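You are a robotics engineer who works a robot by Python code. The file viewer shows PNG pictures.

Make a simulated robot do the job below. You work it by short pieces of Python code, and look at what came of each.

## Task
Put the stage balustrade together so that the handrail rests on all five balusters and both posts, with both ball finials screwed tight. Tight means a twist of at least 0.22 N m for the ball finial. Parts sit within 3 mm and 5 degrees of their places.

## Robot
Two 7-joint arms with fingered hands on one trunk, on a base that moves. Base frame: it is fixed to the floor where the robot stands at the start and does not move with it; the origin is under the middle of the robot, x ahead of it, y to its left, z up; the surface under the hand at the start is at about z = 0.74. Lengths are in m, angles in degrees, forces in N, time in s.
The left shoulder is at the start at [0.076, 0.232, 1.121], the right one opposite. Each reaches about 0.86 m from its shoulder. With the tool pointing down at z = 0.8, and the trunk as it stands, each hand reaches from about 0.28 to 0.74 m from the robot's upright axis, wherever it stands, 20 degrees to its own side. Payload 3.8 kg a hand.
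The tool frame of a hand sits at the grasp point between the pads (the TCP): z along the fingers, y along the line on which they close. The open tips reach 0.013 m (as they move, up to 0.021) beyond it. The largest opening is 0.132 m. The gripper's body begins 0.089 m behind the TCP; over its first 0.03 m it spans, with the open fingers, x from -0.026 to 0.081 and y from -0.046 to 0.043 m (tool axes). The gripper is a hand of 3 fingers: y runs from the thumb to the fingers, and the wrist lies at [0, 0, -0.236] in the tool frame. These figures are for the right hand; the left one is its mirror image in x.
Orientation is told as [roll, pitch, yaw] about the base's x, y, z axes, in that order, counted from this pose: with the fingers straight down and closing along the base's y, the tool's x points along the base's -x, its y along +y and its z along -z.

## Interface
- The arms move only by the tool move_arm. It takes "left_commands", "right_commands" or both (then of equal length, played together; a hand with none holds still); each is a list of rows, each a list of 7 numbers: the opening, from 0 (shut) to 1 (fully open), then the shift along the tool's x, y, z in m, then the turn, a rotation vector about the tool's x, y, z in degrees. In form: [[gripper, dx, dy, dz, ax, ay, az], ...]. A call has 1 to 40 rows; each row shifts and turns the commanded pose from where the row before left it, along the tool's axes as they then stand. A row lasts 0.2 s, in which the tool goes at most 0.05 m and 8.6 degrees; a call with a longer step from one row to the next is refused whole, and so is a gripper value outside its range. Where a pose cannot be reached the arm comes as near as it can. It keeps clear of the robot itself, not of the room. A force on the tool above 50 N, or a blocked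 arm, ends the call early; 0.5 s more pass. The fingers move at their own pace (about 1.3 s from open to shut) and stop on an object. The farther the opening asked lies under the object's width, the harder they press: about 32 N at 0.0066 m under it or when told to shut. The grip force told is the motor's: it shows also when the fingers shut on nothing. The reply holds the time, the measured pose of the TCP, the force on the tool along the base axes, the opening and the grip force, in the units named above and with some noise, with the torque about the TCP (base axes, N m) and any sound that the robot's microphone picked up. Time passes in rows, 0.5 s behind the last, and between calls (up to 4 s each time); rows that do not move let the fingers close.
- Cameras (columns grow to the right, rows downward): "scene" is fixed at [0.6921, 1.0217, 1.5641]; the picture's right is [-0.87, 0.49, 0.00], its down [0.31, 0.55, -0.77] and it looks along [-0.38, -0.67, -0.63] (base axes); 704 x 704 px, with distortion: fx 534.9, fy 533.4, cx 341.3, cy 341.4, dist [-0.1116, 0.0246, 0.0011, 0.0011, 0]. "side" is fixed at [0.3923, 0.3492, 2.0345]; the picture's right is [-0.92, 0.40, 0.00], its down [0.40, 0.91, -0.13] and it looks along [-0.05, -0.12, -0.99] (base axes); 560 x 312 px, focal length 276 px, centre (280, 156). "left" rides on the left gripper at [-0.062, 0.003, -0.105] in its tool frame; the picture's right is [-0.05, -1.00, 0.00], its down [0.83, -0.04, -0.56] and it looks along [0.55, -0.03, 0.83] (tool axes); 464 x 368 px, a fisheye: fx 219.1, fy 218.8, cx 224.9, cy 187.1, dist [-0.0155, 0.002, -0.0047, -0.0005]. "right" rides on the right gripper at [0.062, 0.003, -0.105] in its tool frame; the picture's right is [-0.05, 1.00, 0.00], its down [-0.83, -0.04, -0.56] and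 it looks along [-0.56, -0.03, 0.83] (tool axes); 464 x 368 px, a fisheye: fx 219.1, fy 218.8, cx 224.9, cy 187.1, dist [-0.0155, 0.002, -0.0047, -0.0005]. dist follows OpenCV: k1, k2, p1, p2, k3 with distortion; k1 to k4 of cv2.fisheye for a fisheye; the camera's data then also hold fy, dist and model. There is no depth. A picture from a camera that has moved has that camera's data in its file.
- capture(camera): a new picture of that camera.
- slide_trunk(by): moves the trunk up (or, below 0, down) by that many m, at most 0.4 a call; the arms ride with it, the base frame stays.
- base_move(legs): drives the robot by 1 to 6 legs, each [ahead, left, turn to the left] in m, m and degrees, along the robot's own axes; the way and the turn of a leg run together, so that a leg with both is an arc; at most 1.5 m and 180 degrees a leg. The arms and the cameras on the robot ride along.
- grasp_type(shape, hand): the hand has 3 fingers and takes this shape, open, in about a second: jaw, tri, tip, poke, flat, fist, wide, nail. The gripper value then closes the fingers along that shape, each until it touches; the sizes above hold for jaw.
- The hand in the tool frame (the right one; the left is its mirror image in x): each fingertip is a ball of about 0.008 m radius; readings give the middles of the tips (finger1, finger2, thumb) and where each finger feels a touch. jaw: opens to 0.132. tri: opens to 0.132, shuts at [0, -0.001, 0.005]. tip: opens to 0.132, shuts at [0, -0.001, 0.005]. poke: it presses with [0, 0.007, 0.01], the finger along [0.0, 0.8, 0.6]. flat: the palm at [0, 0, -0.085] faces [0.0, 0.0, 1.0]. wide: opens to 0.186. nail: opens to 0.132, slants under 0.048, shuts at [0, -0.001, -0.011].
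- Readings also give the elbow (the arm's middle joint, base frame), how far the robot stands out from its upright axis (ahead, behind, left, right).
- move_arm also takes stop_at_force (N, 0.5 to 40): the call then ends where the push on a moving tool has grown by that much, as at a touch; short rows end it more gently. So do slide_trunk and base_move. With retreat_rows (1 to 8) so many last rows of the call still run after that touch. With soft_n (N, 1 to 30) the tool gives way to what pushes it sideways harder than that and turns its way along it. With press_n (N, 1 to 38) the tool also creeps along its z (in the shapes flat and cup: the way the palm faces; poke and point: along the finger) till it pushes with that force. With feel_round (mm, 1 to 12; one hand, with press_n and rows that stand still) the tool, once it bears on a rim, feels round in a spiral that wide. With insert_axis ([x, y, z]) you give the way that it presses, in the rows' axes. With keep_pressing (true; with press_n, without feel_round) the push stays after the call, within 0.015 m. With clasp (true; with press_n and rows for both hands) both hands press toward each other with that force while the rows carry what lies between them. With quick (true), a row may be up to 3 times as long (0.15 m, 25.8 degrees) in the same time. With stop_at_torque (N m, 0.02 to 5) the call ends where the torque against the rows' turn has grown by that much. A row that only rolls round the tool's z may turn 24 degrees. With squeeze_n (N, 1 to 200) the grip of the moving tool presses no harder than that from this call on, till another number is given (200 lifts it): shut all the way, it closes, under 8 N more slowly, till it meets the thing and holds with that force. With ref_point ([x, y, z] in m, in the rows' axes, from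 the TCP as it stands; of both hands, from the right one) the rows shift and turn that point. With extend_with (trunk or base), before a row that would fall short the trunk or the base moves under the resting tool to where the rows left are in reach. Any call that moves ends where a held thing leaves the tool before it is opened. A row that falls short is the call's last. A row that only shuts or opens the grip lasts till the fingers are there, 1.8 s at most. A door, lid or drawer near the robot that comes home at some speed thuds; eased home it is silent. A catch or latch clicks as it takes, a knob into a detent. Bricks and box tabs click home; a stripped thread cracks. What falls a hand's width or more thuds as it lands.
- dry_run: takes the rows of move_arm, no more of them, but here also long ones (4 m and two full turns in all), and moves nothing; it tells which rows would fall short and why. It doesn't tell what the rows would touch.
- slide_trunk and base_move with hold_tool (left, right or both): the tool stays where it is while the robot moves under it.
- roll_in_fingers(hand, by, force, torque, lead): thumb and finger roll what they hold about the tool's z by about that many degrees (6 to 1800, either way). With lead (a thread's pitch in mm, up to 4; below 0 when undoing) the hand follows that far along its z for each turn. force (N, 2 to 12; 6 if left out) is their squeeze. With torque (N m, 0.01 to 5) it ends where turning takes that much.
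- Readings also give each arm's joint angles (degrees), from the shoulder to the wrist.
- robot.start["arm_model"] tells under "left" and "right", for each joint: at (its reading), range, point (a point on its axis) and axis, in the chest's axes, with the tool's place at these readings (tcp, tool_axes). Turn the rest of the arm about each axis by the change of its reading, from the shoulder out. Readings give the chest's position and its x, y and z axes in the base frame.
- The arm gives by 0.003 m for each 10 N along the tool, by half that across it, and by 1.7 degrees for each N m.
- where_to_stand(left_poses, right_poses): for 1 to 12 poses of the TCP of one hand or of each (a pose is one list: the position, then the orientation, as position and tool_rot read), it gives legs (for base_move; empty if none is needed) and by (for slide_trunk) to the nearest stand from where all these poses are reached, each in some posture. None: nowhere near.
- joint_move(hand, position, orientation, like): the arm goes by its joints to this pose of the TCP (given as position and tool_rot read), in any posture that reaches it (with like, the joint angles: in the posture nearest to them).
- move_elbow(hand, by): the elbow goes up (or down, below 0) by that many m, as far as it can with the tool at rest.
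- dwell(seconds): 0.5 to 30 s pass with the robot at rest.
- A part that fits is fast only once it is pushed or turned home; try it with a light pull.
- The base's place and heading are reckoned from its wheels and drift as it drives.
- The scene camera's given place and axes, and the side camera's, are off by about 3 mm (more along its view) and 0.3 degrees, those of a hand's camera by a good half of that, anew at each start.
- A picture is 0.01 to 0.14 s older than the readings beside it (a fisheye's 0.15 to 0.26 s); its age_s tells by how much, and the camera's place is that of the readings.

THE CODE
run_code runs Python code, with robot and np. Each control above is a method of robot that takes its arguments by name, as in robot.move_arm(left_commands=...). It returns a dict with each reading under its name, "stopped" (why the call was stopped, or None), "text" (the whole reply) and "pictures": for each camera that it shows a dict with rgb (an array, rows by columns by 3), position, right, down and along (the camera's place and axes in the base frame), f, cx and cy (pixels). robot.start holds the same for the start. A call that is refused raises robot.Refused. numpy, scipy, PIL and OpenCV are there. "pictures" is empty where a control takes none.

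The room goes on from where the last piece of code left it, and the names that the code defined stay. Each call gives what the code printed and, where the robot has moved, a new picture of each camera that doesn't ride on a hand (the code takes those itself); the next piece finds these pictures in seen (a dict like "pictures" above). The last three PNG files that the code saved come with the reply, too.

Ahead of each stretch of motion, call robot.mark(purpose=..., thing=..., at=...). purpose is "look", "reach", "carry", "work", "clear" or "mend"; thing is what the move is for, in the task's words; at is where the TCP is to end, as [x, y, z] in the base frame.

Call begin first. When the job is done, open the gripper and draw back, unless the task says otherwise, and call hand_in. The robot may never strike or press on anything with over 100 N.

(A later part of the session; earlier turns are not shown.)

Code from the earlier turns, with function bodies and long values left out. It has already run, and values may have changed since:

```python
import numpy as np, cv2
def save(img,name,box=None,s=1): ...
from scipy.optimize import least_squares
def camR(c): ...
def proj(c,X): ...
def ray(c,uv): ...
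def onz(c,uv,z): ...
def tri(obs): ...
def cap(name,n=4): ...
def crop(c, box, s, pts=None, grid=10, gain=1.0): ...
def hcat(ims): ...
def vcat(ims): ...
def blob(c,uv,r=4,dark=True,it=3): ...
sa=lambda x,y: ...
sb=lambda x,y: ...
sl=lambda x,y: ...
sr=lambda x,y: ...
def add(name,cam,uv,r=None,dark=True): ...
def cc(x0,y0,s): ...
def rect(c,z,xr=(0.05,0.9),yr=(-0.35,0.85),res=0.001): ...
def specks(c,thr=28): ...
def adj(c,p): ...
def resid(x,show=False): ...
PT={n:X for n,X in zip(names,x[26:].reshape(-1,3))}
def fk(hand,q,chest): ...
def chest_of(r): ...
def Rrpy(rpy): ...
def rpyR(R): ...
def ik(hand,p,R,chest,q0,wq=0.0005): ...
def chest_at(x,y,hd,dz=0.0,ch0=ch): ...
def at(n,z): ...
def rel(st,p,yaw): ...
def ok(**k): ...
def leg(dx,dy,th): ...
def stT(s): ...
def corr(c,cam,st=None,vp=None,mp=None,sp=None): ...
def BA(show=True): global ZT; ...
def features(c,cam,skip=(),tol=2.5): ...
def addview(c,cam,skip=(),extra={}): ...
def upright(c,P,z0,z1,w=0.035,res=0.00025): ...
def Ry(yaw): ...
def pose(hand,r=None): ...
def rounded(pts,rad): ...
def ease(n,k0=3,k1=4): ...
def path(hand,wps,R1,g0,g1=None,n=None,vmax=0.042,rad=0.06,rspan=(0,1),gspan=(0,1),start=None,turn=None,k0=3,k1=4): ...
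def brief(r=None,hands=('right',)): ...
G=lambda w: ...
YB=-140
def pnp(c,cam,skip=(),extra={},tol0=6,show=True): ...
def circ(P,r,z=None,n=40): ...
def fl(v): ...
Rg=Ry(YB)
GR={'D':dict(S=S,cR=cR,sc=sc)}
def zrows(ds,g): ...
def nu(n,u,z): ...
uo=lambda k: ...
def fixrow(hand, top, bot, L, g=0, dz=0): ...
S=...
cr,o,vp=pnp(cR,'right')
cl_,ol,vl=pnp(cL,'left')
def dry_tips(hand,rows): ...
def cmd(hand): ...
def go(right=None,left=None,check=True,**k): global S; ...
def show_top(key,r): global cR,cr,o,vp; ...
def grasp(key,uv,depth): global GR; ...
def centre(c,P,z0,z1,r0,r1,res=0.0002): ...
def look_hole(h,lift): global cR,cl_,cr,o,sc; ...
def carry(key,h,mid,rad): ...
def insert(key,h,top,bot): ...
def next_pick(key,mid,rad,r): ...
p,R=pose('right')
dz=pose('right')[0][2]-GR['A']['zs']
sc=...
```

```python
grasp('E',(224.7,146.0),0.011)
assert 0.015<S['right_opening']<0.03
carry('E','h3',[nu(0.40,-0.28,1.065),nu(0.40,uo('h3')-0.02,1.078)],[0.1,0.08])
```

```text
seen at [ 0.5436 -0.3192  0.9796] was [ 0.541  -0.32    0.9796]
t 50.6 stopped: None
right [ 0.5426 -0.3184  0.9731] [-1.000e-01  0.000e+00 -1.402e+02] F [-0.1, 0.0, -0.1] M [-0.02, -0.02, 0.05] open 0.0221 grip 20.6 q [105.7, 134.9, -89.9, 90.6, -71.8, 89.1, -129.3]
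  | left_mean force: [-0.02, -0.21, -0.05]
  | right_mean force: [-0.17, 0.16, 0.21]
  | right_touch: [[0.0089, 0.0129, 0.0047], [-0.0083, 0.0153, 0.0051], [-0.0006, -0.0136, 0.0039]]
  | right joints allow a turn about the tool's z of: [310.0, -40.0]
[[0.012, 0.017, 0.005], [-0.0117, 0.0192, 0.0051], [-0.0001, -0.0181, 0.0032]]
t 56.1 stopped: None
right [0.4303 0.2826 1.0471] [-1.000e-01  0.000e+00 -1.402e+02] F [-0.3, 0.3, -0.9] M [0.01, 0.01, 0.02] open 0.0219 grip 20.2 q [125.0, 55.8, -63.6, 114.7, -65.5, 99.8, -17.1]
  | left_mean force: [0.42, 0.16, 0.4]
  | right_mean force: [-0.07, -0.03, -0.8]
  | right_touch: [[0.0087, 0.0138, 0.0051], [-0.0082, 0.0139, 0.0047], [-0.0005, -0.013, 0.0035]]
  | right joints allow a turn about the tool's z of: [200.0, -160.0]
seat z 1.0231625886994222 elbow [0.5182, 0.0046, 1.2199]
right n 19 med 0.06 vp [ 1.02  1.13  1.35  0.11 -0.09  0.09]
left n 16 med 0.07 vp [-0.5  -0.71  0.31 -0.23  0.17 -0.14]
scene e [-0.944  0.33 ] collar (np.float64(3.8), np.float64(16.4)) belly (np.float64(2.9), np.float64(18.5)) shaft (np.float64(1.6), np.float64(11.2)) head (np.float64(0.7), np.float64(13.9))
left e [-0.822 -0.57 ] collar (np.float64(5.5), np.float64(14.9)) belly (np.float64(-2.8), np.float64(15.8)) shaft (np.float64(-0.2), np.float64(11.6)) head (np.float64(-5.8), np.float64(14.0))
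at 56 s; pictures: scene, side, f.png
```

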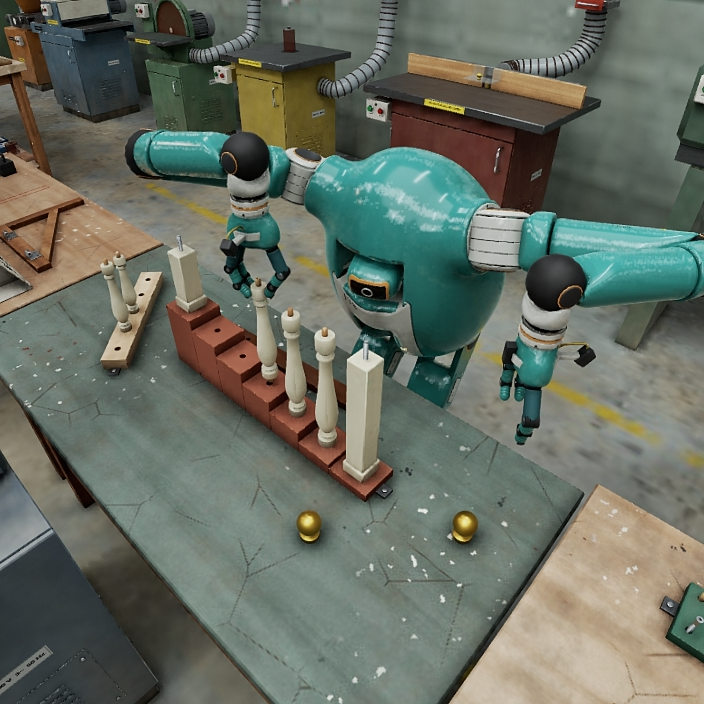

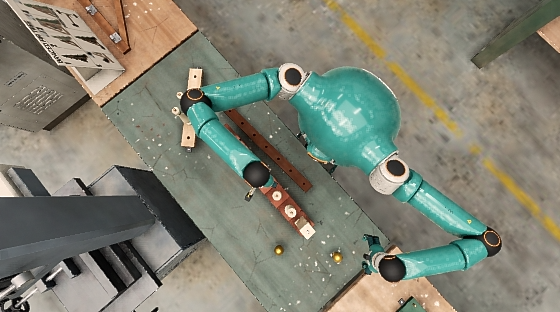

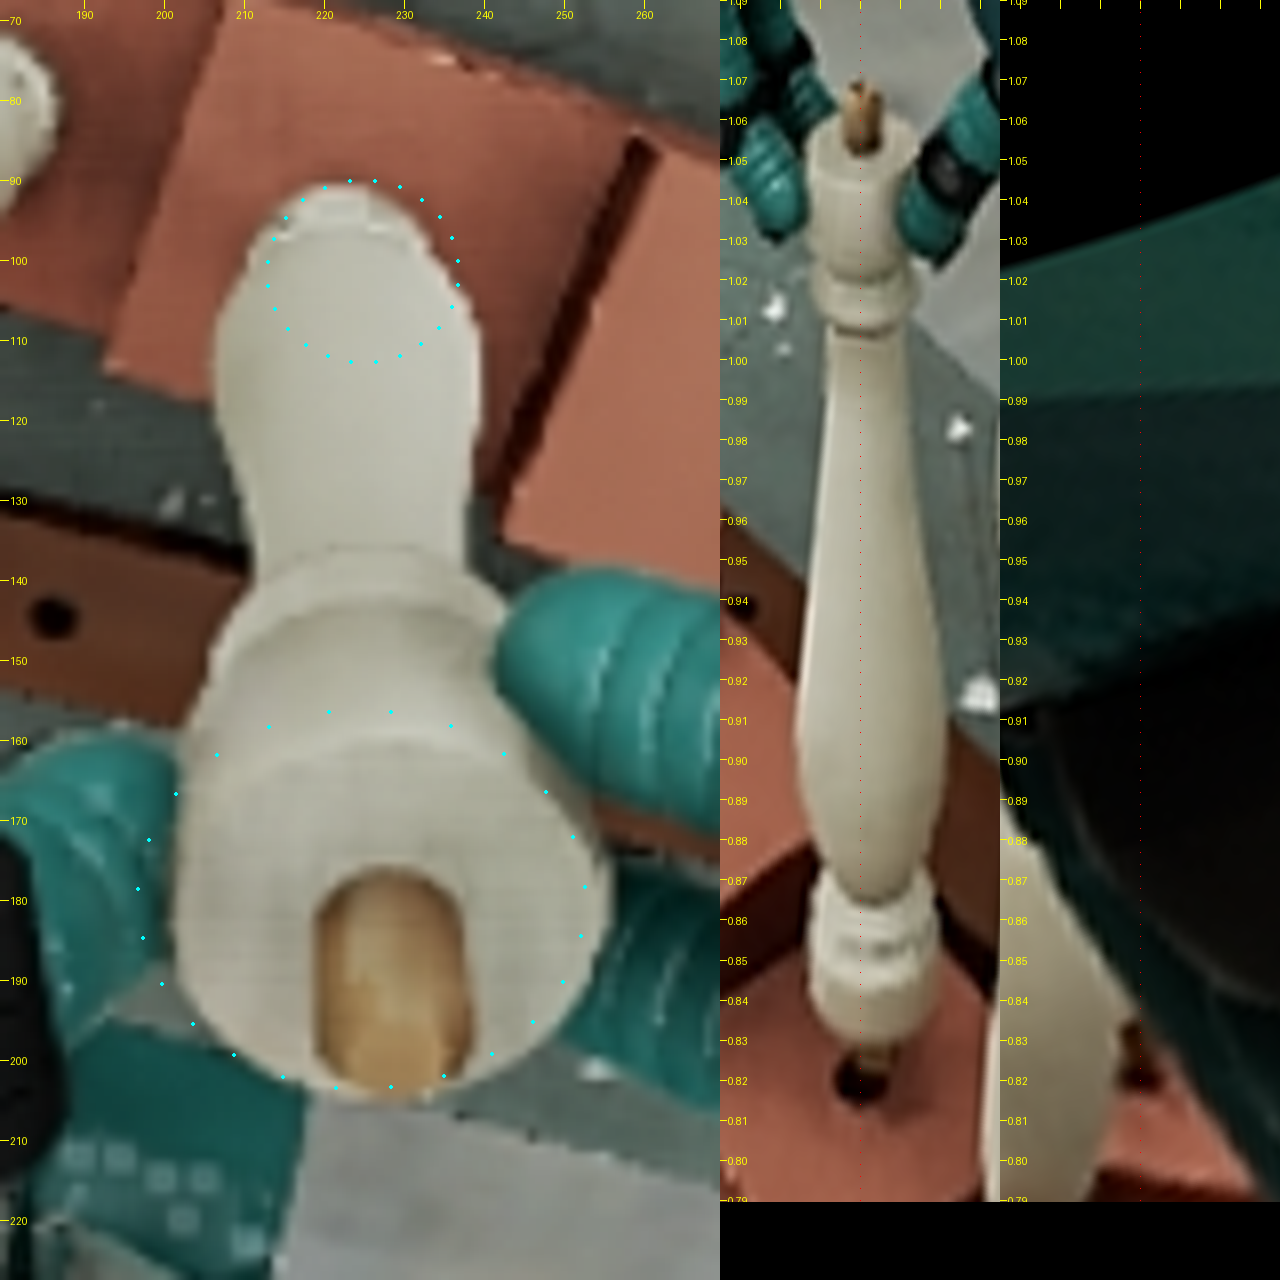

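```python
def foot(h,lift,r=None):
    P=PT[h]; zb=P[2]+lift; L=1.03-P[2]
    off,rr_=centre(sc,P,zb+0.002,zb+0.012,0.009,0.023); offb,_=centre(sc,P,zb+0.24*L,zb+0.3*L,0.011,0.027); offh,_=centre(sc,P,zb+L-0.008,zb+L-0.002,0.008,0.02)
    r=(r or rr_)*1e-3
    d=sc['position']-P; d[2]=0; d/=np.linalg.norm(d); e=np.array([-d[1],d[0]])
    a0=np.arctan2(*(cr['position']-P)[[1,0]]); A=[];b=[]; im=cr['rgb'].astype(np.float32)
    for a in a0+np.radians(np.arange(-48,49,6)):
        rs=np.arange(0.008,0.028,0.0002); X=np.array([P[0],P[1],zb+0.001])+rs[:,None]*np.array([np.cos(a),np.sin(a),0])
        uv=proj(cr,X).astype(np.float32); v=cv2.remap(im,uv[None,:,0],uv[None,:,1],cv2.INTER_CUBIC)[0]
        q=v[:,0]-v[:,1]; g=v[:,1]; lev=(g[:25].mean()+g[-8:].mean())/2
        i=np.where(g>lev)[0][-1]; A.append([np.cos(a),np.sin(a)]); b.append(rs[i]+0.0001)
    A=np.array(A); b=np.array(b)
    f=lambda c:np.linalg.norm(A*b[:,None]-c,axis=1)-r
    ch_=least_squares(f,[0,0],loss='soft_l1',f_scale=0.0003,x_scale=0.001).x*1000
    s=(off+ (offb+(offb-offh)*0.27/0.71))/2
    c=ch_+e*(s-ch_@e)*0.6
    print('hand',ch_.round(1),'along e',round(ch_@e,1),'scene',off,offb,offh,'r',rr_,'-> foot',c.round(1)); return c
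def settle(key,h,top,bot):
    L=1.03-PT[h][2]+0.01; dz=pose('right')[0][2]-GR[key]['zs']
    r0=np.array(fixrow('right',top,bot,L,dz=-(dz-0.020)))
    go([list(map(float,r0*w)) for w in(0.4,0.4,0.2)]+zrows([0,0],0),check=False)
    dz=pose('right')[0][2]-GR[key]['zs']; look_hole(h,dz); return foot(h,dz)
def lower(key,c):
    p,R=pose('right'); dz=p[2]-GR[key]['zs']; w=np.array([0.7,1.5,2.5,3,3,3,3,2.5,2,1.5])
    go([[0,*map(float,R.T@np.array([-c[0]*0.8e-3,-c[1]*0.8e-3,-0.0003])),0,0,0]]+zrows(w/w.sum()*(dz+0.004),0),stop_at_force=4,check=False)
    dz=pose('right')[0][2]-GR[key]['zs']; print('above seat',round(dz*1000,1)); return dz
foot('h3',pose('right')[0][2]-GR['E']['zs'])
c=settle('E','h3',(0,-0.7),(-3.2,2.7))
```

```text
hand [-3.9  2.5] along e 4.5 scene 3.8 2.9 0.7 r 16.4 -> foot [-3.5  2.3]
t 57.2 stopped: None
right [0.4319 0.2834 1.0416] [ 1.000e+00 -1.000e-01 -1.401e+02] F [0.4, 0.1, -1.0] M [0.02, 0.01, 0.0] open 0.0218 grip 19.7 q [125.1, 55.1, -64.2, 114.8, -66.1, 100.2, -16.7]
  | left_mean force: [-0.17, -0.02, 0.17]
  | right_mean force: [0.15, -0.51, -0.69]
  | right_touch: [[0.0077, 0.0136, 0.0047], [-0.0082, 0.0128, 0.0049], [-0.0012, -0.0132, 0.004]]
  | right joints allow a turn about the tool's z of: [200.0, -160.0]
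right n 18 med 0.07 vp [ 0.54  0.87  1.05  0.04  0.04 -0.01]
left n 17 med 0.07 vp [-0.33 -0.86  0.19 -0.24  0.15 -0.16]
scene e [-0.944  0.33 ] collar (np.float64(-0.6), np.float64(15.0)) belly (np.float64(0.4), np.float64(18.4)) shaft (np.float64(0.1), np.float64(11.7)) head (np.float64(0.1), np.float64(14.1))
left e [-0.822 -0.569] collar (np.float64(3.7), np.float64(12.7)) belly (np.float64(-2.6), np.float64(18.8)) shaft (np.float64(5.8), np.float64(12.0)) head (np.float64(0.1), np.float64(19.9))
hand [-0.6 -3. ] along e -0.5 scene -0.6 0.4 0.1 r 15.0 -> foot [-0.8 -3. ]
at 57 s; pictures: scene, side, f.png
```

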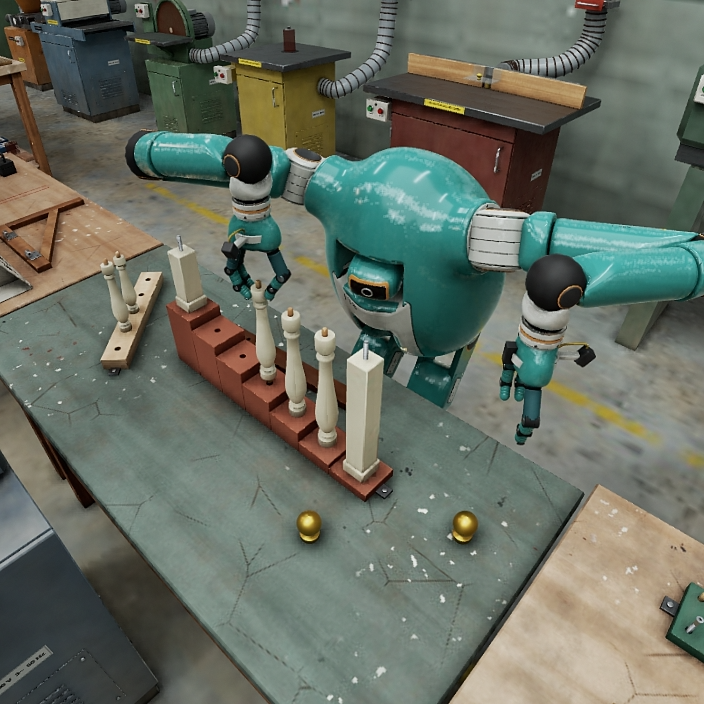

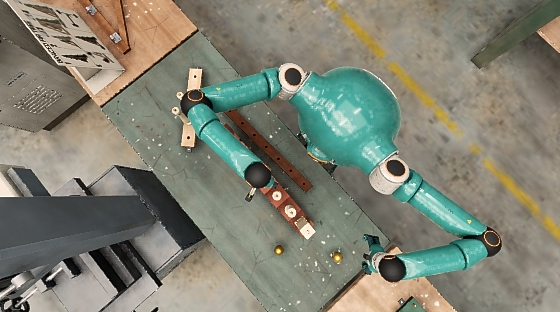

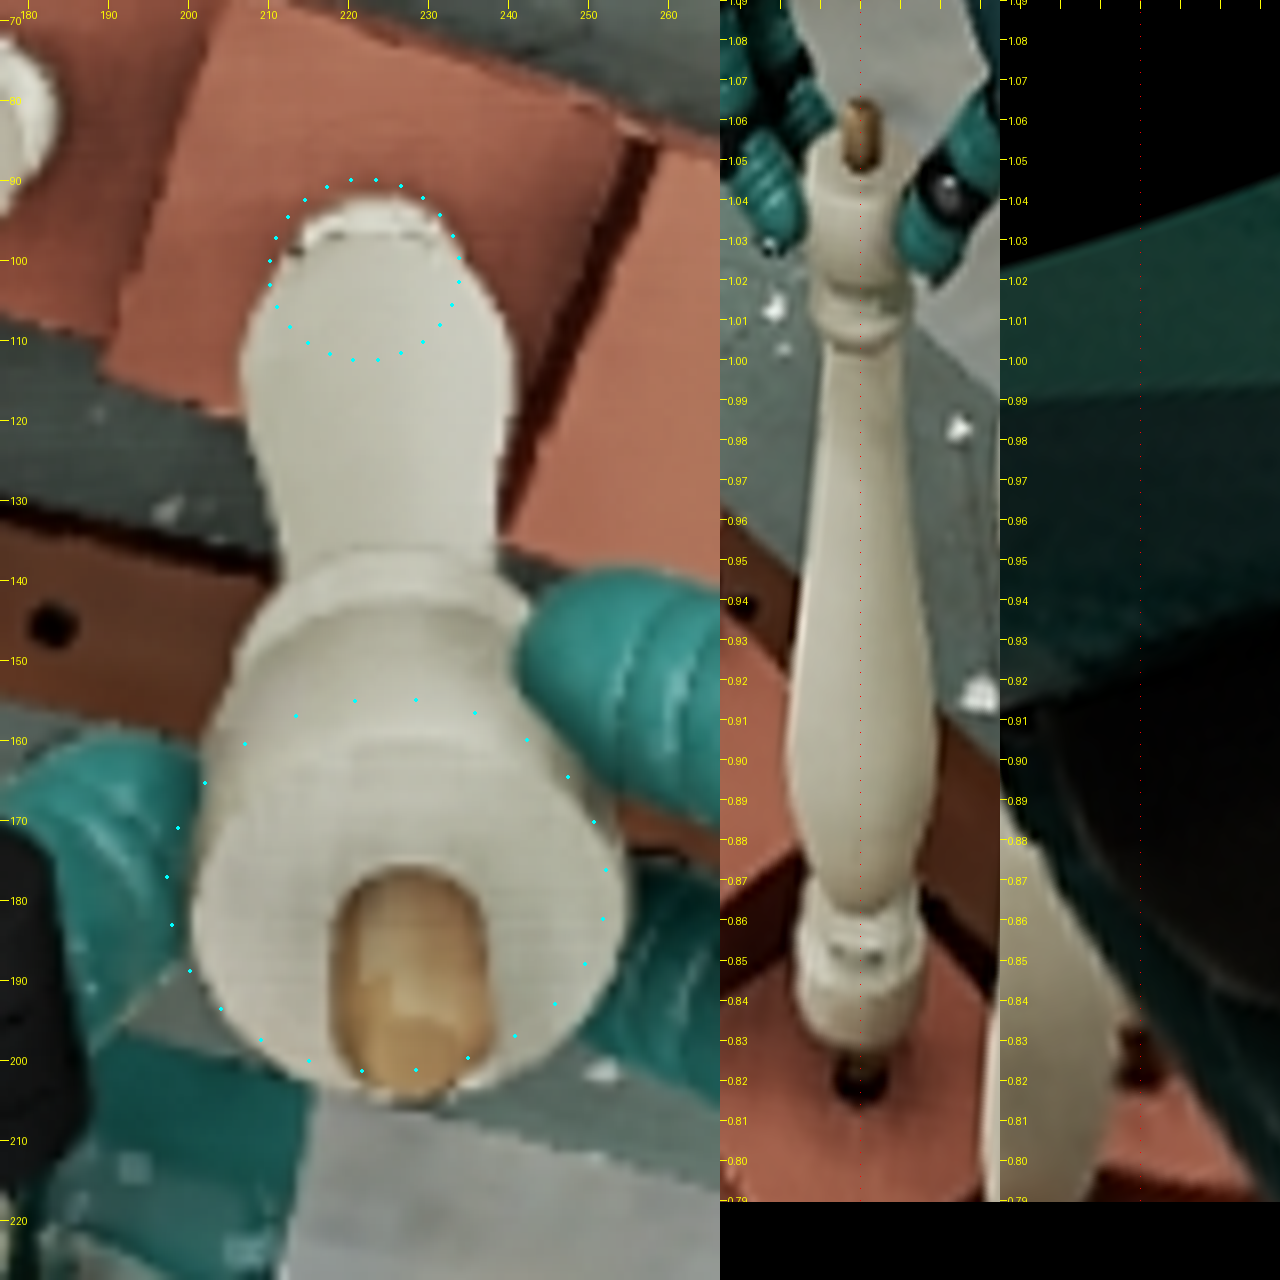

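```python
for i in range(2):
    S=robot.dwell(seconds=0.6); dz=pose('right')[0][2]-GR['E']['zs']; print(pose('right')[0].round(4)); look_hole('h3',dz); c=foot('h3',dz,15.7); print(cr['position'].round(4))
```

```text
[0.4318 0.2833 1.0416]
right n 17 med 0.08 vp [0.6  0.72 1.43 0.05 0.04 0.  ]
left n 15 med 0.05 vp [ 0.58 -1.1  -0.19 -0.29  0.   -0.14]
scene e [-0.944  0.33 ] collar (np.float64(-0.6), np.float64(15.0)) belly (np.float64(0.4), np.float64(18.4)) shaft (np.float64(0.1), np.float64(11.7)) head (np.float64(0.2), np.float64(13.8))
left e [-0.823 -0.568] collar (np.float64(4.0), np.float64(13.0)) belly (np.float64(0.2), np.float64(14.4)) shaft (np.float64(0.3), np.float64(10.3)) head (np.float64(0.1), np.float64(19.9))
hand [-1.8 -3.4] along e 0.5 scene -0.6 0.4 0.2 r 15.0 -> foot [-1.4 -3.5]
[0.4793 0.3189 1.1459]
[0.4319 0.2833 1.0417]
right n 18 med 0.06 vp [ 0.67  0.58  1.24  0.02  0.03 -0.01]
left n 16 med 0.09 vp [-0.49 -0.86  0.26 -0.25  0.17 -0.15]
scene e [-0.944  0.33 ] collar (np.float64(-1.2), np.float64(14.6)) belly (np.float64(0.4), np.float64(18.4)) shaft (np.float64(0.1), np.float64(11.7)) head (np.float64(-0.0), np.float64(13.8))
left e [-0.822 -0.57 ] collar (np.float64(3.7), np.float64(12.7)) belly (np.float64(1.1), np.float64(15.9)) shaft (np.float64(3.8), np.float64(14.0)) head (np.float64(0.1), np.float64(19.9))
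hand [-1.9 -3.1] along e 0.8 scene -1.2 0.4 -0.0 r 14.6 -> foot [-1.3 -3.3]
[0.4795 0.3188 1.146 ]
at 58 s; pictures: scene, side, f.png
```

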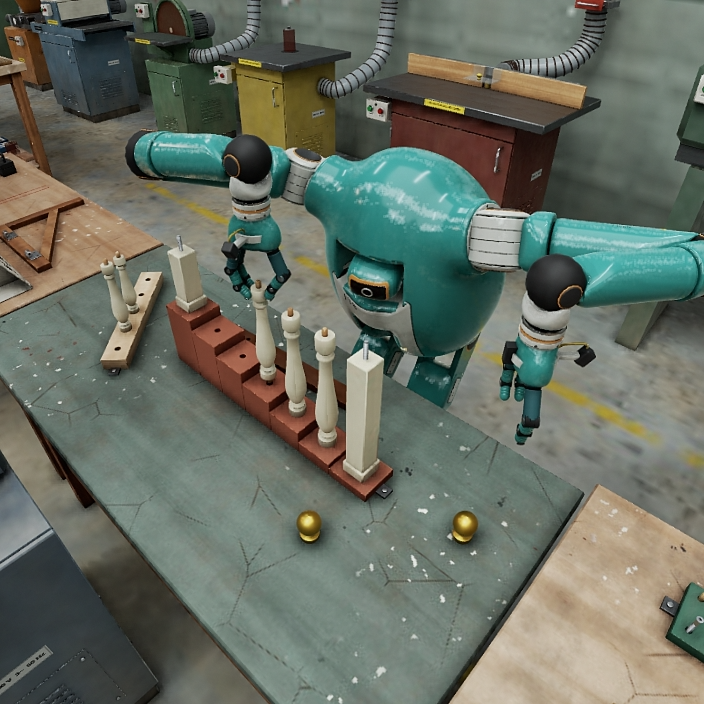

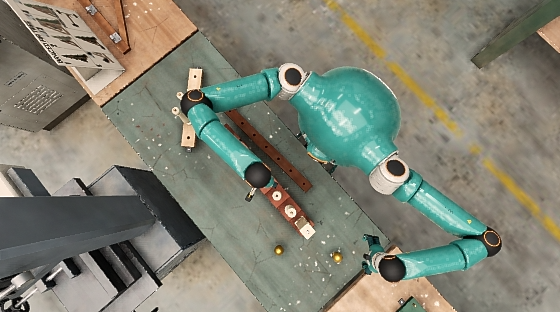

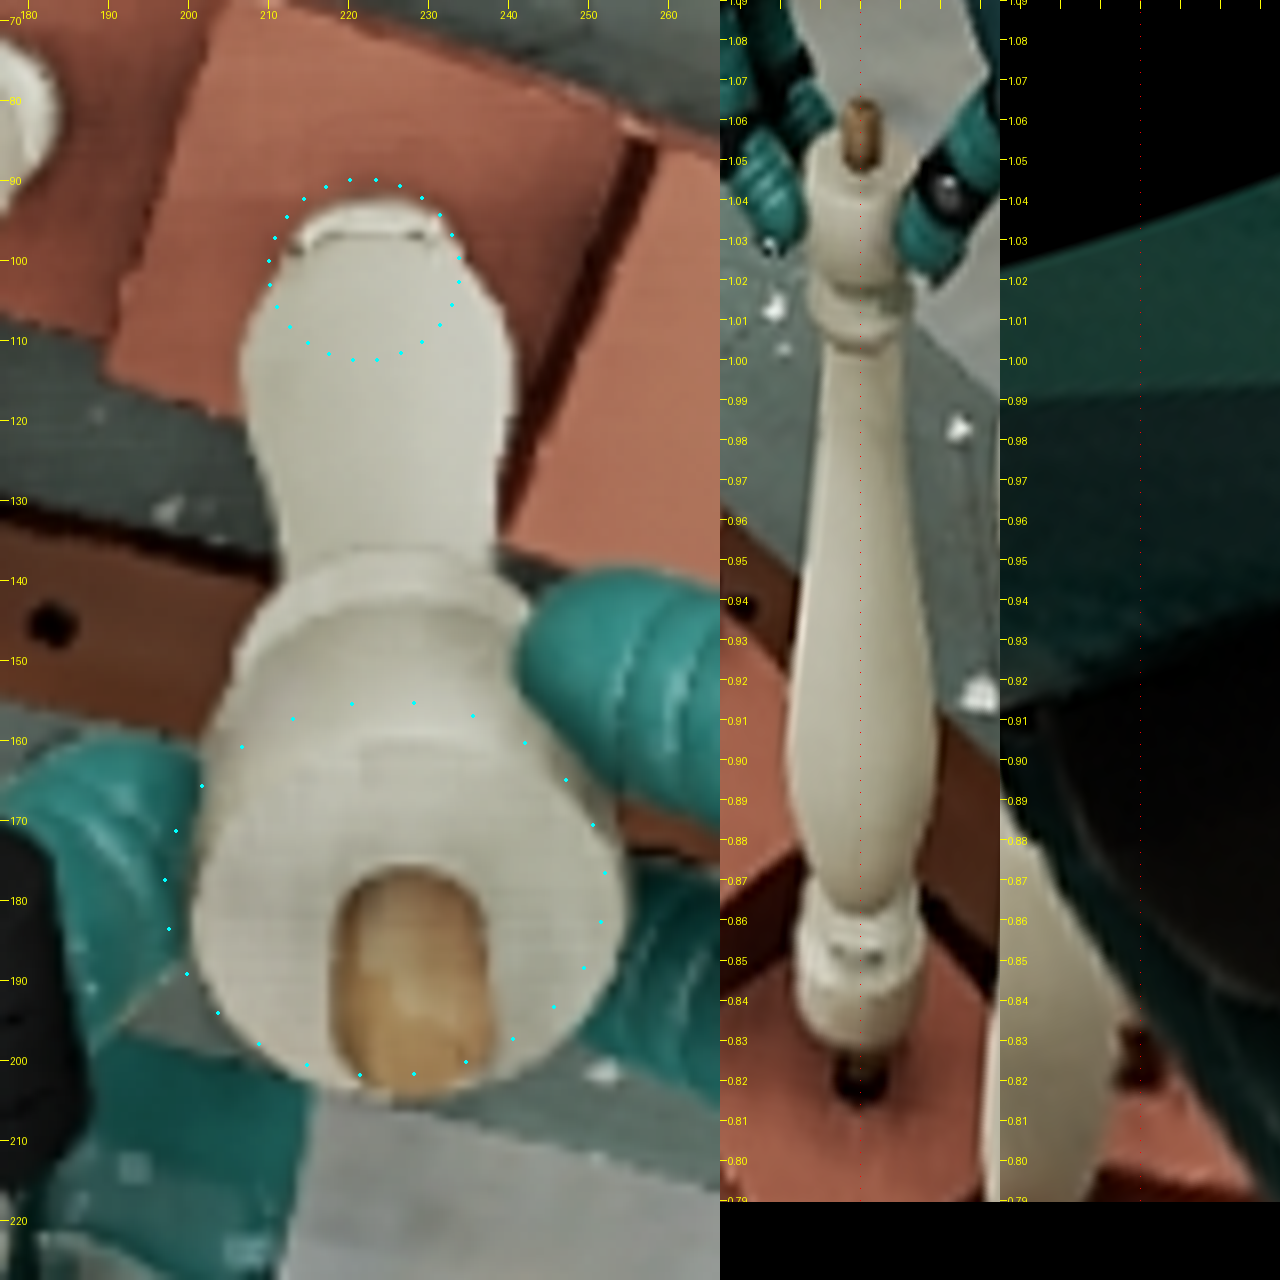

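```python
def nudge(c,dz=0):
    p,R=pose('right'); v=R.T@np.array([-c[0]*1e-3,-c[1]*1e-3,dz])
    go([[0,*map(float,v*w),0,0,0] for w in(0.5,0.5)]+zrows([0,0,0],0),check=False)
nudge((-1.1,-2.8))
dz=pose('right')[0][2]-GR['E']['zs']; look_hole('h3',dz); c=foot('h3',dz,15.3)
if np.linalg.norm(c)<1.6:
    dz=lower('E',c)
    if abs(dz)<0.003:
        im=next_pick('B',[[0.60,-0.04,1.09]],[0.1],0.0135)
        hcat([im,upright(corr(cap('scene'),'scene'),PT['h3'],0.78,1.06)]).save('f.png')
    else: look_hole('h3',dz); foot('h3',dz,15.3)
```

```text
t 59.5 stopped: None
right [0.4326 0.2862 1.0429] [ 1.000e+00 -1.000e-01 -1.401e+02] F [-0.3, 0.1, -1.5] M [0.03, 0.0, 0.0] open 0.0218 grip 20.4 q [125.1, 54.7, -64.3, 114.0, -66.3, 100.4, -17.0]
  | left_mean force: [0.18, -0.25, 0.01]
  | right_mean force: [-0.47, 0.17, -0.96]
  | right_touch: [[0.0089, 0.0129, 0.0053], [-0.0085, 0.0146, 0.0053], [-0.0016, -0.0137, 0.0039]]
  | right joints allow a turn about the tool's z of: [200.0, -160.0]
right n 20 med 0.08 vp [ 0.63  0.37  1.05  0.08 -0.08  0.09]
left n 16 med 0.08 vp [-0.37 -0.7   0.31 -0.23  0.15 -0.16]
scene e [-0.944  0.33 ] collar (np.float64(-0.5), np.float64(15.7)) belly (np.float64(-0.0), np.float64(18.8)) shaft (np.float64(-0.5), np.float64(11.3)) head (np.float64(-0.7), np.float64(13.9))
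left e [-0.822 -0.569] collar (np.float64(3.8), np.float64(12.8)) belly (np.float64(-1.0), np.float64(17.2)) shaft (np.float64(6.2), np.float64(11.8)) head (np.float64(-1.5), np.float64(18.3))
hand [ 0.9 -0.3] along e -0.9 scene -0.5 -0.0 -0.7 r 15.7 -> foot [ 0.4 -0.1]
t 62.4 stopped: stopped in row 11 (right hand): the force on the tool changed by as much as was asked; the commanded pose now lies on the row's line, as far along as the tool got
right [0.4319 0.2861 1.0224] [ 1.000e+00 -1.000e-01 -1.401e+02] F [0.1, 0.0, 0.4] M [0.01, -0.03, 0.01] open 0.0218 grip 19.5 q [123.1, 54.6, -65.1, 116.0, -68.4, 98.7, -16.2]
  | right_touch: [[0.0073, 0.013, 0.0054], [-0.0086, 0.0143, 0.0044], [-0.0011, -0.0127, 0.0036]]
  | right joints allow a turn about the tool's z of: [210.0, -160.0]
  | stopped in row 11 (right hand): the force on the tool changed by as much as was asked; the commanded pose now lies on the row's line, as far along as the tool got
above seat -0.8
t 63.5 stopped: None
right [0.4319 0.2861 1.0221] [ 1.000e+00 -1.000e-01 -1.401e+02] F [-0.6, 0.6, -0.2] M [-0.02, 0.01, -0.01] open 0.0476 grip 0.0 q [123.0, 54.6, -65.1, 116.0, -68.4, 98.7, -16.2]
  | left_mean force: [-0.11, -0.08, -0.14]
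  | right_mean force: [0.13, -0.2, 0.74]
  | right joints allow a turn about the tool's z of: [210.0, -160.0]
t 67.2 stopped: None
right [ 0.6449 -0.1204  0.9863] [   0.    -0.2 -140.1] F [0.1, -0.4, -0.8] M [-0.03, 0.02, 0.01] open 0.0549 grip 0.0 q [102.4, 109.8, -73.1, 93.8, -73.4, 93.9, -98.4]
  | right joints allow a turn about the tool's z of: [270.0, -70.0]
[0.3755, -0.2492, 1.1953]
right n 13 med 0.06 vp [-0.64  2.55 -3.17 -0.01 -0.03 -0.06]
at 67 s; pictures: scene, side, f.png
```

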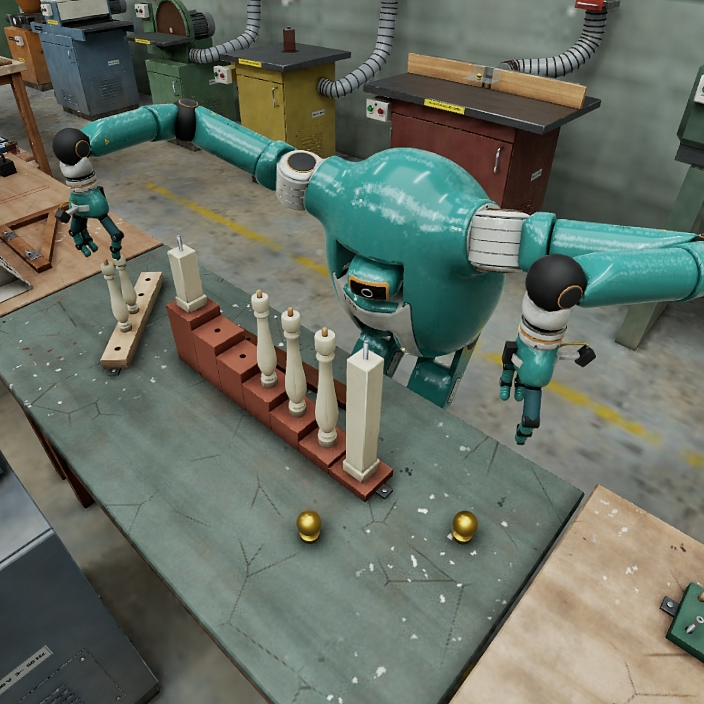

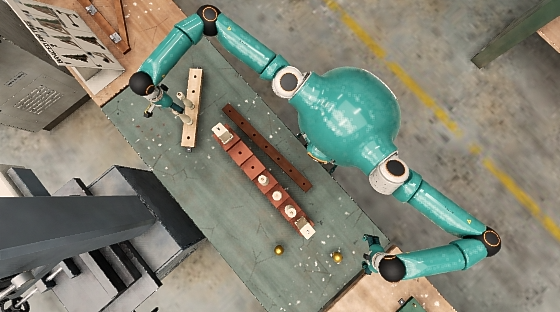

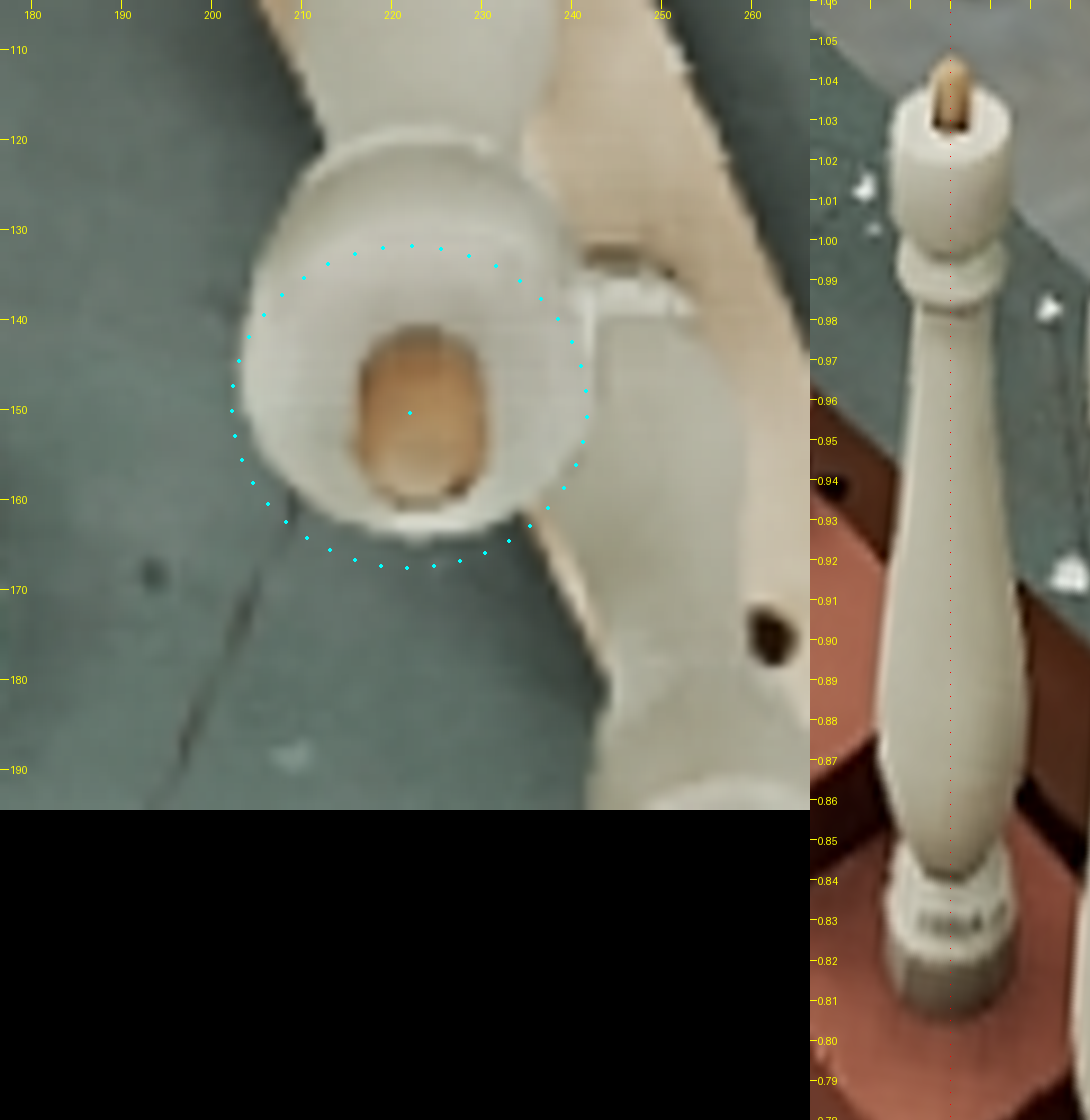

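```python
def grasp(key,uv,depth):
    X=onz(cr,uv,PT[key+'s'][2]); print('seen at',X.round(4),'was',PT[key+'s'].round(4))
    X=(X+PT[key+'s'])/2; st=cmd('right')
    tgt=X-Rg@np.array([-0.0003,0.0015,0])+[0,0,0.005-depth]
    robot.mark(purpose='reach',thing='baluster',at=fl(tgt))
    rows=path('right',[tgt+[0,0,0.02],tgt],Rg,G(0.056),G(0.046),n=5,rad=0.01,k0=1,k1=3,start=st)
    go(rows+[[G(0.046),0,0,0,0,0,0],[0,0,0,0,0,0,0]],squeeze_n=20); print(S['right_fingertips'])
    GR[key]=dict(S=S,X=X,cR=cap('right'))
def carry(key,h,mid,rad,r):
    st=cmd('right'); z0=pose('right')[0][2]; zs=z0+PT[h][2]-0.7695
    tgt=at(h,zs+0.0235)+[-0.0005,0.003,0]
    robot.mark(purpose='carry',thing='baluster',at=fl(at(h,zs)))
    up=zrows([-0.003,-0.007,-0.012],0); p1=st[0]-st[1][:,2]*0.022
    rows=path('right',[p1+[0,0,0.04]]+mid+[tgt+[0,0,0.028],tgt],Rrpy([0.7,0,YB]),0,rad=[0.035]+rad+[0.022],start=(p1,st[1]),k0=2.5,k1=7,rspan=(0.2,0.8))
    go(up+rows+zrows([0,0,0,0],0)); GR[key]['zs']=zs; print('seat z',zs,'elbow',S['right_elbow'])
    dz=pose('right')[0][2]-zs; look_hole(h,dz); return foot(h,dz,r)
grasp('B',(222.9,146.5),0.010)
assert 0.015<S['right_opening']<0.03
c=carry('B','h2',[nu(0.60,-0.17,1.06),nu(0.595,uo('h2')-0.01,1.078)],[0.08,0.08],14.7)
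```

```text
seen at [ 0.6461 -0.1196  0.9546] was [ 0.6456 -0.1202  0.9546]
t 69.9 stopped: None
right [ 0.6447 -0.12    0.9503] [ 0.000e+00 -1.000e-01 -1.401e+02] F [-0.1, -0.4, 0.2] M [0.01, -0.01, 0.02] open 0.0198 grip 13.9 q [98.4, 110.0, -75.4, 96.3, -73.7, 87.1, -97.9]
  | left_mean force: [0.25, -0.13, 0.03]
  | right_mean force: [0.04, -0.02, 0.13]
  | right_touch: [[0.009, 0.0129, 0.0044], [-0.0077, 0.0122, 0.0044], [-0.001, -0.013, 0.004]]
  | right joints allow a turn about the tool's z of: [270.0, -70.0]
[[0.0124, 0.018, 0.0059], [-0.0115, 0.0158, 0.0051], [-0.0012, -0.0192, 0.0037]]
t 74.9 stopped: None
right [0.4563 0.2078 1.0481] [   0.6   -0.2 -140.1] F [0.9, -0.7, -0.9] M [-0.01, 0.01, -0.04] open 0.0198 grip 20.4 q [127.3, 71.6, -67.8, 121.5, -61.3, 98.2, -26.2]
  | left_mean force: [-0.13, 0.07, 0.04]
  | right_mean force: [-0.07, 0.11, -0.91]
  | right_touch: [[0.0095, 0.0128, 0.005], [-0.0077, 0.0128, 0.0047], [-0.0008, -0.012, 0.0043]]
  | right joints allow a turn about the tool's z of: [210.0, -150.0]
seat z 1.025401887099938 elbow [0.4989, -0.08, 1.2293]
right n 16 med 0.07 vp [ 0.52 -0.91  1.31  0.21  0.   -0.01]
left n 16 med 0.07 vp [-0.38 -0.91  0.24 -0.26  0.15 -0.15]
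scene e [-0.961  0.276] collar (np.float64(-0.9), np.float64(15.5)) belly (np.float64(-0.9), np.float64(17.7)) shaft (np.float64(-0.8), np.float64(11.0)) head (np.float64(-0.6), np.float64(14.0))
left e [-0.844 -0.537] collar (np.float64(-0.2), np.float64(12.0)) belly (np.float64(-3.9), np.float64(19.5)) shaft (np.float64(-5.4), np.float64(10.6)) head (np.float64(0.1), np.float64(19.9))
hand [1.8 0.7] along e -1.5 scene -0.9 -0.9 -0.6 r 15.5 -> foot [1.5 0.8]
at 75 s; pictures: scene, side, f.png
```

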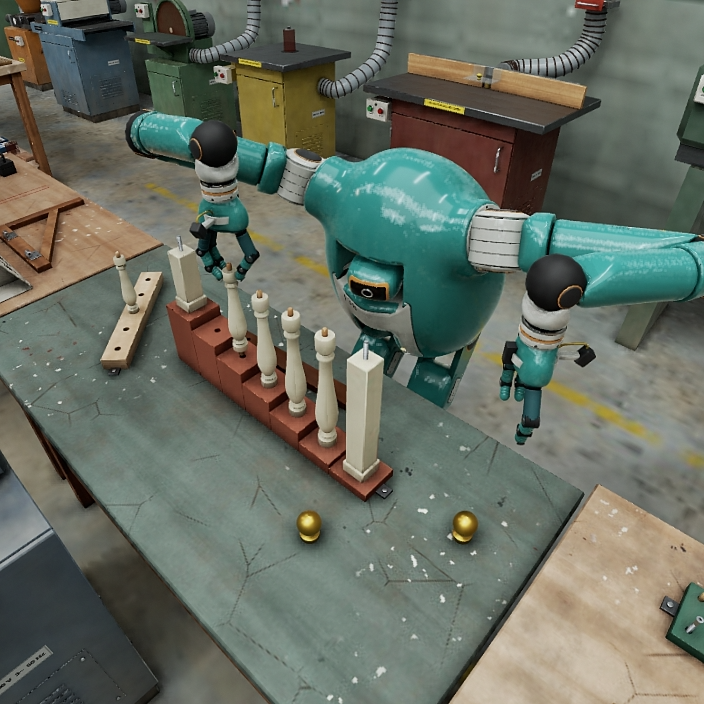

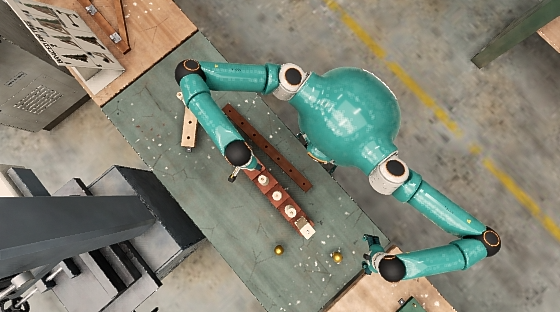

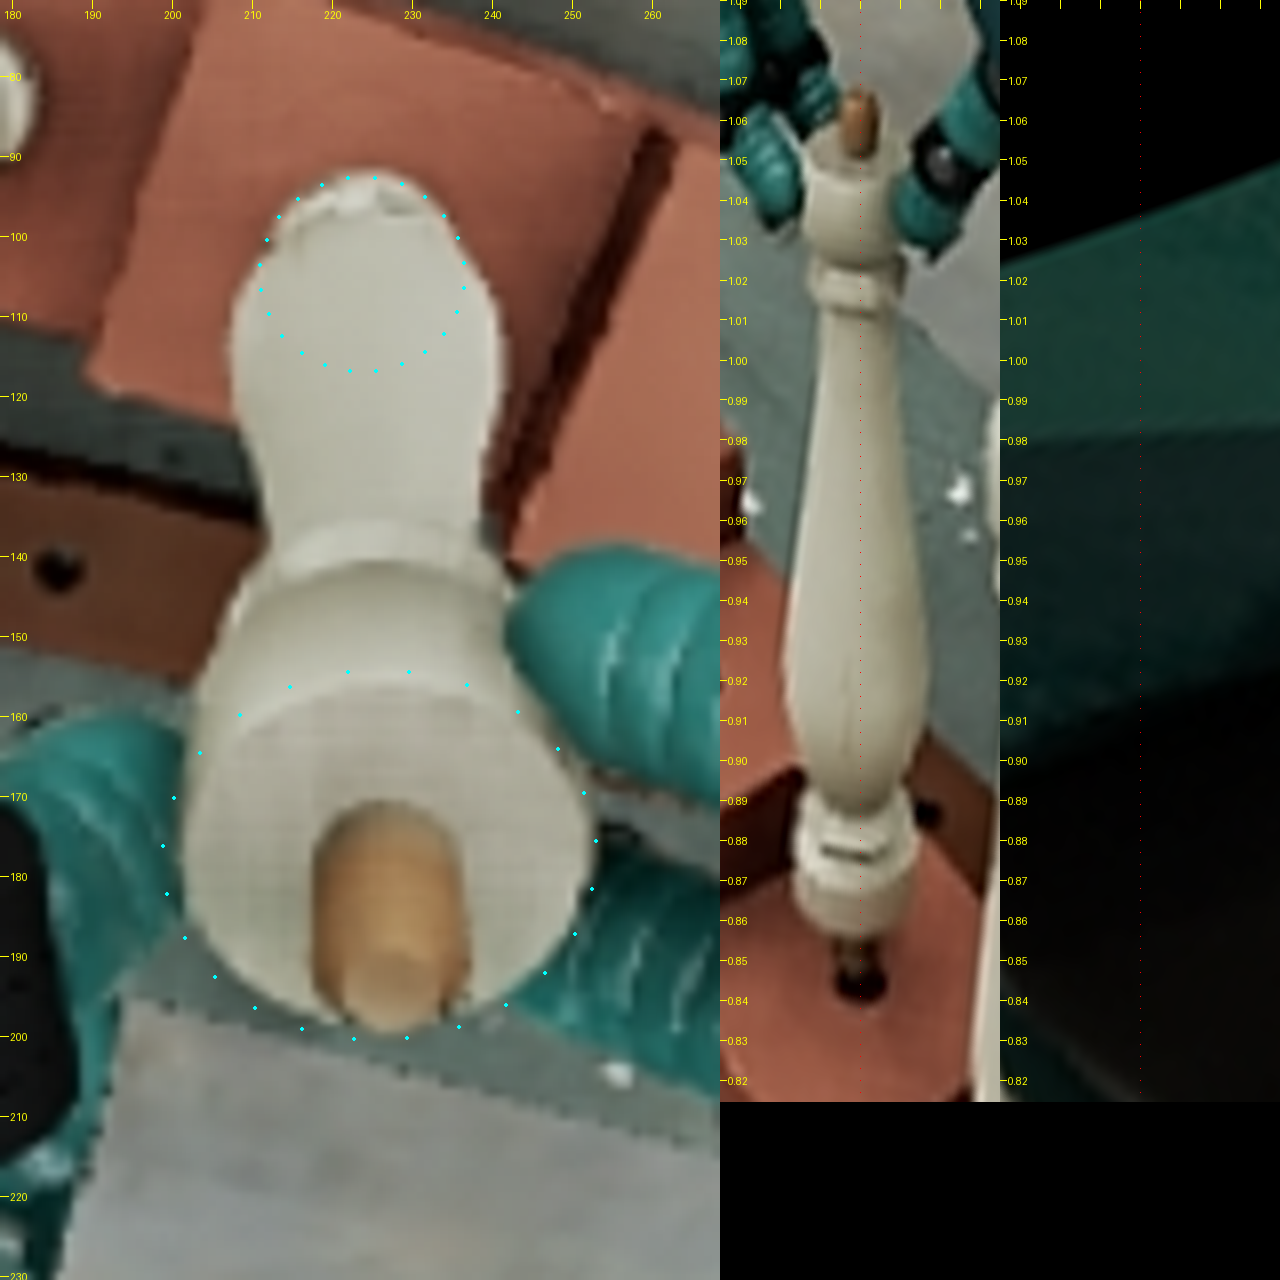

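```python
dz=lower('B',(1.3,0.7))
if abs(dz)<0.004:
    im=next_pick('C',[[0.575,-0.09,1.10]],[0.07],0.013)
    hcat([im,upright(corr(cap('scene'),'scene'),PT['h2'],0.80,1.06)]).save('f.png')
else: look_hole('h2',dz); foot('h2',dz,15)
```

```text
t 77.8 stopped: stopped in row 11 (right hand): the force on the tool changed by as much as was asked; the commanded pose now lies on the row's line, as far along as the tool got
right [0.4545 0.2061 1.0227] [   0.5   -0.2 -140.1] F [-0.3, 0.0, 0.1] M [0.03, -0.02, -0.01] open 0.0202 grip 20.2 q [125.2, 72.0, -69.8, 124.2, -63.9, 95.1, -25.7]
  | right_touch: [[0.0089, 0.0136, 0.0052], [-0.0077, 0.0126, 0.005], [-0.0011, -0.0134, 0.0043]]
  | right joints allow a turn about the tool's z of: [210.0, -150.0]
  | stopped in row 11 (right hand): the force on the tool changed by as much as was asked; the commanded pose now lies on the row's line, as far along as the tool got
above seat -2.7
t 79.0 stopped: None
right [0.4546 0.2061 1.0224] [   0.6   -0.2 -140.1] F [-0.1, 0.1, -0.2] M [0.02, 0.02, 0.01] open 0.0473 grip 0.0 q [125.2, 72.0, -69.8, 124.3, -63.9, 95.0, -25.6]
  | left_mean force: [-0.05, 0.22, 0.03]
  | right_mean force: [-0.03, -0.06, 0.62]
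  | right joints allow a turn about the tool's z of: [210.0, -150.0]
t 82.7 stopped: None
right [ 0.6084 -0.186   0.9626] [ 1.000e-01 -1.000e-01 -1.399e+02] F [-0.4, -0.8, -0.1] M [0.01, -0.01, -0.01] open 0.0551 grip 0.0 q [104.7, 120.6, -83.9, 98.2, -72.9, 87.4, -106.9]
  | right joints allow a turn about the tool's z of: [280.0, -60.0]
[0.3215, -0.2728, 1.2026]
right n 16 med 0.04 vp [ 0.53  0.53 -1.52  0.11 -0.06 -0.03]
at 83 s; pictures: scene, side, f.png
```

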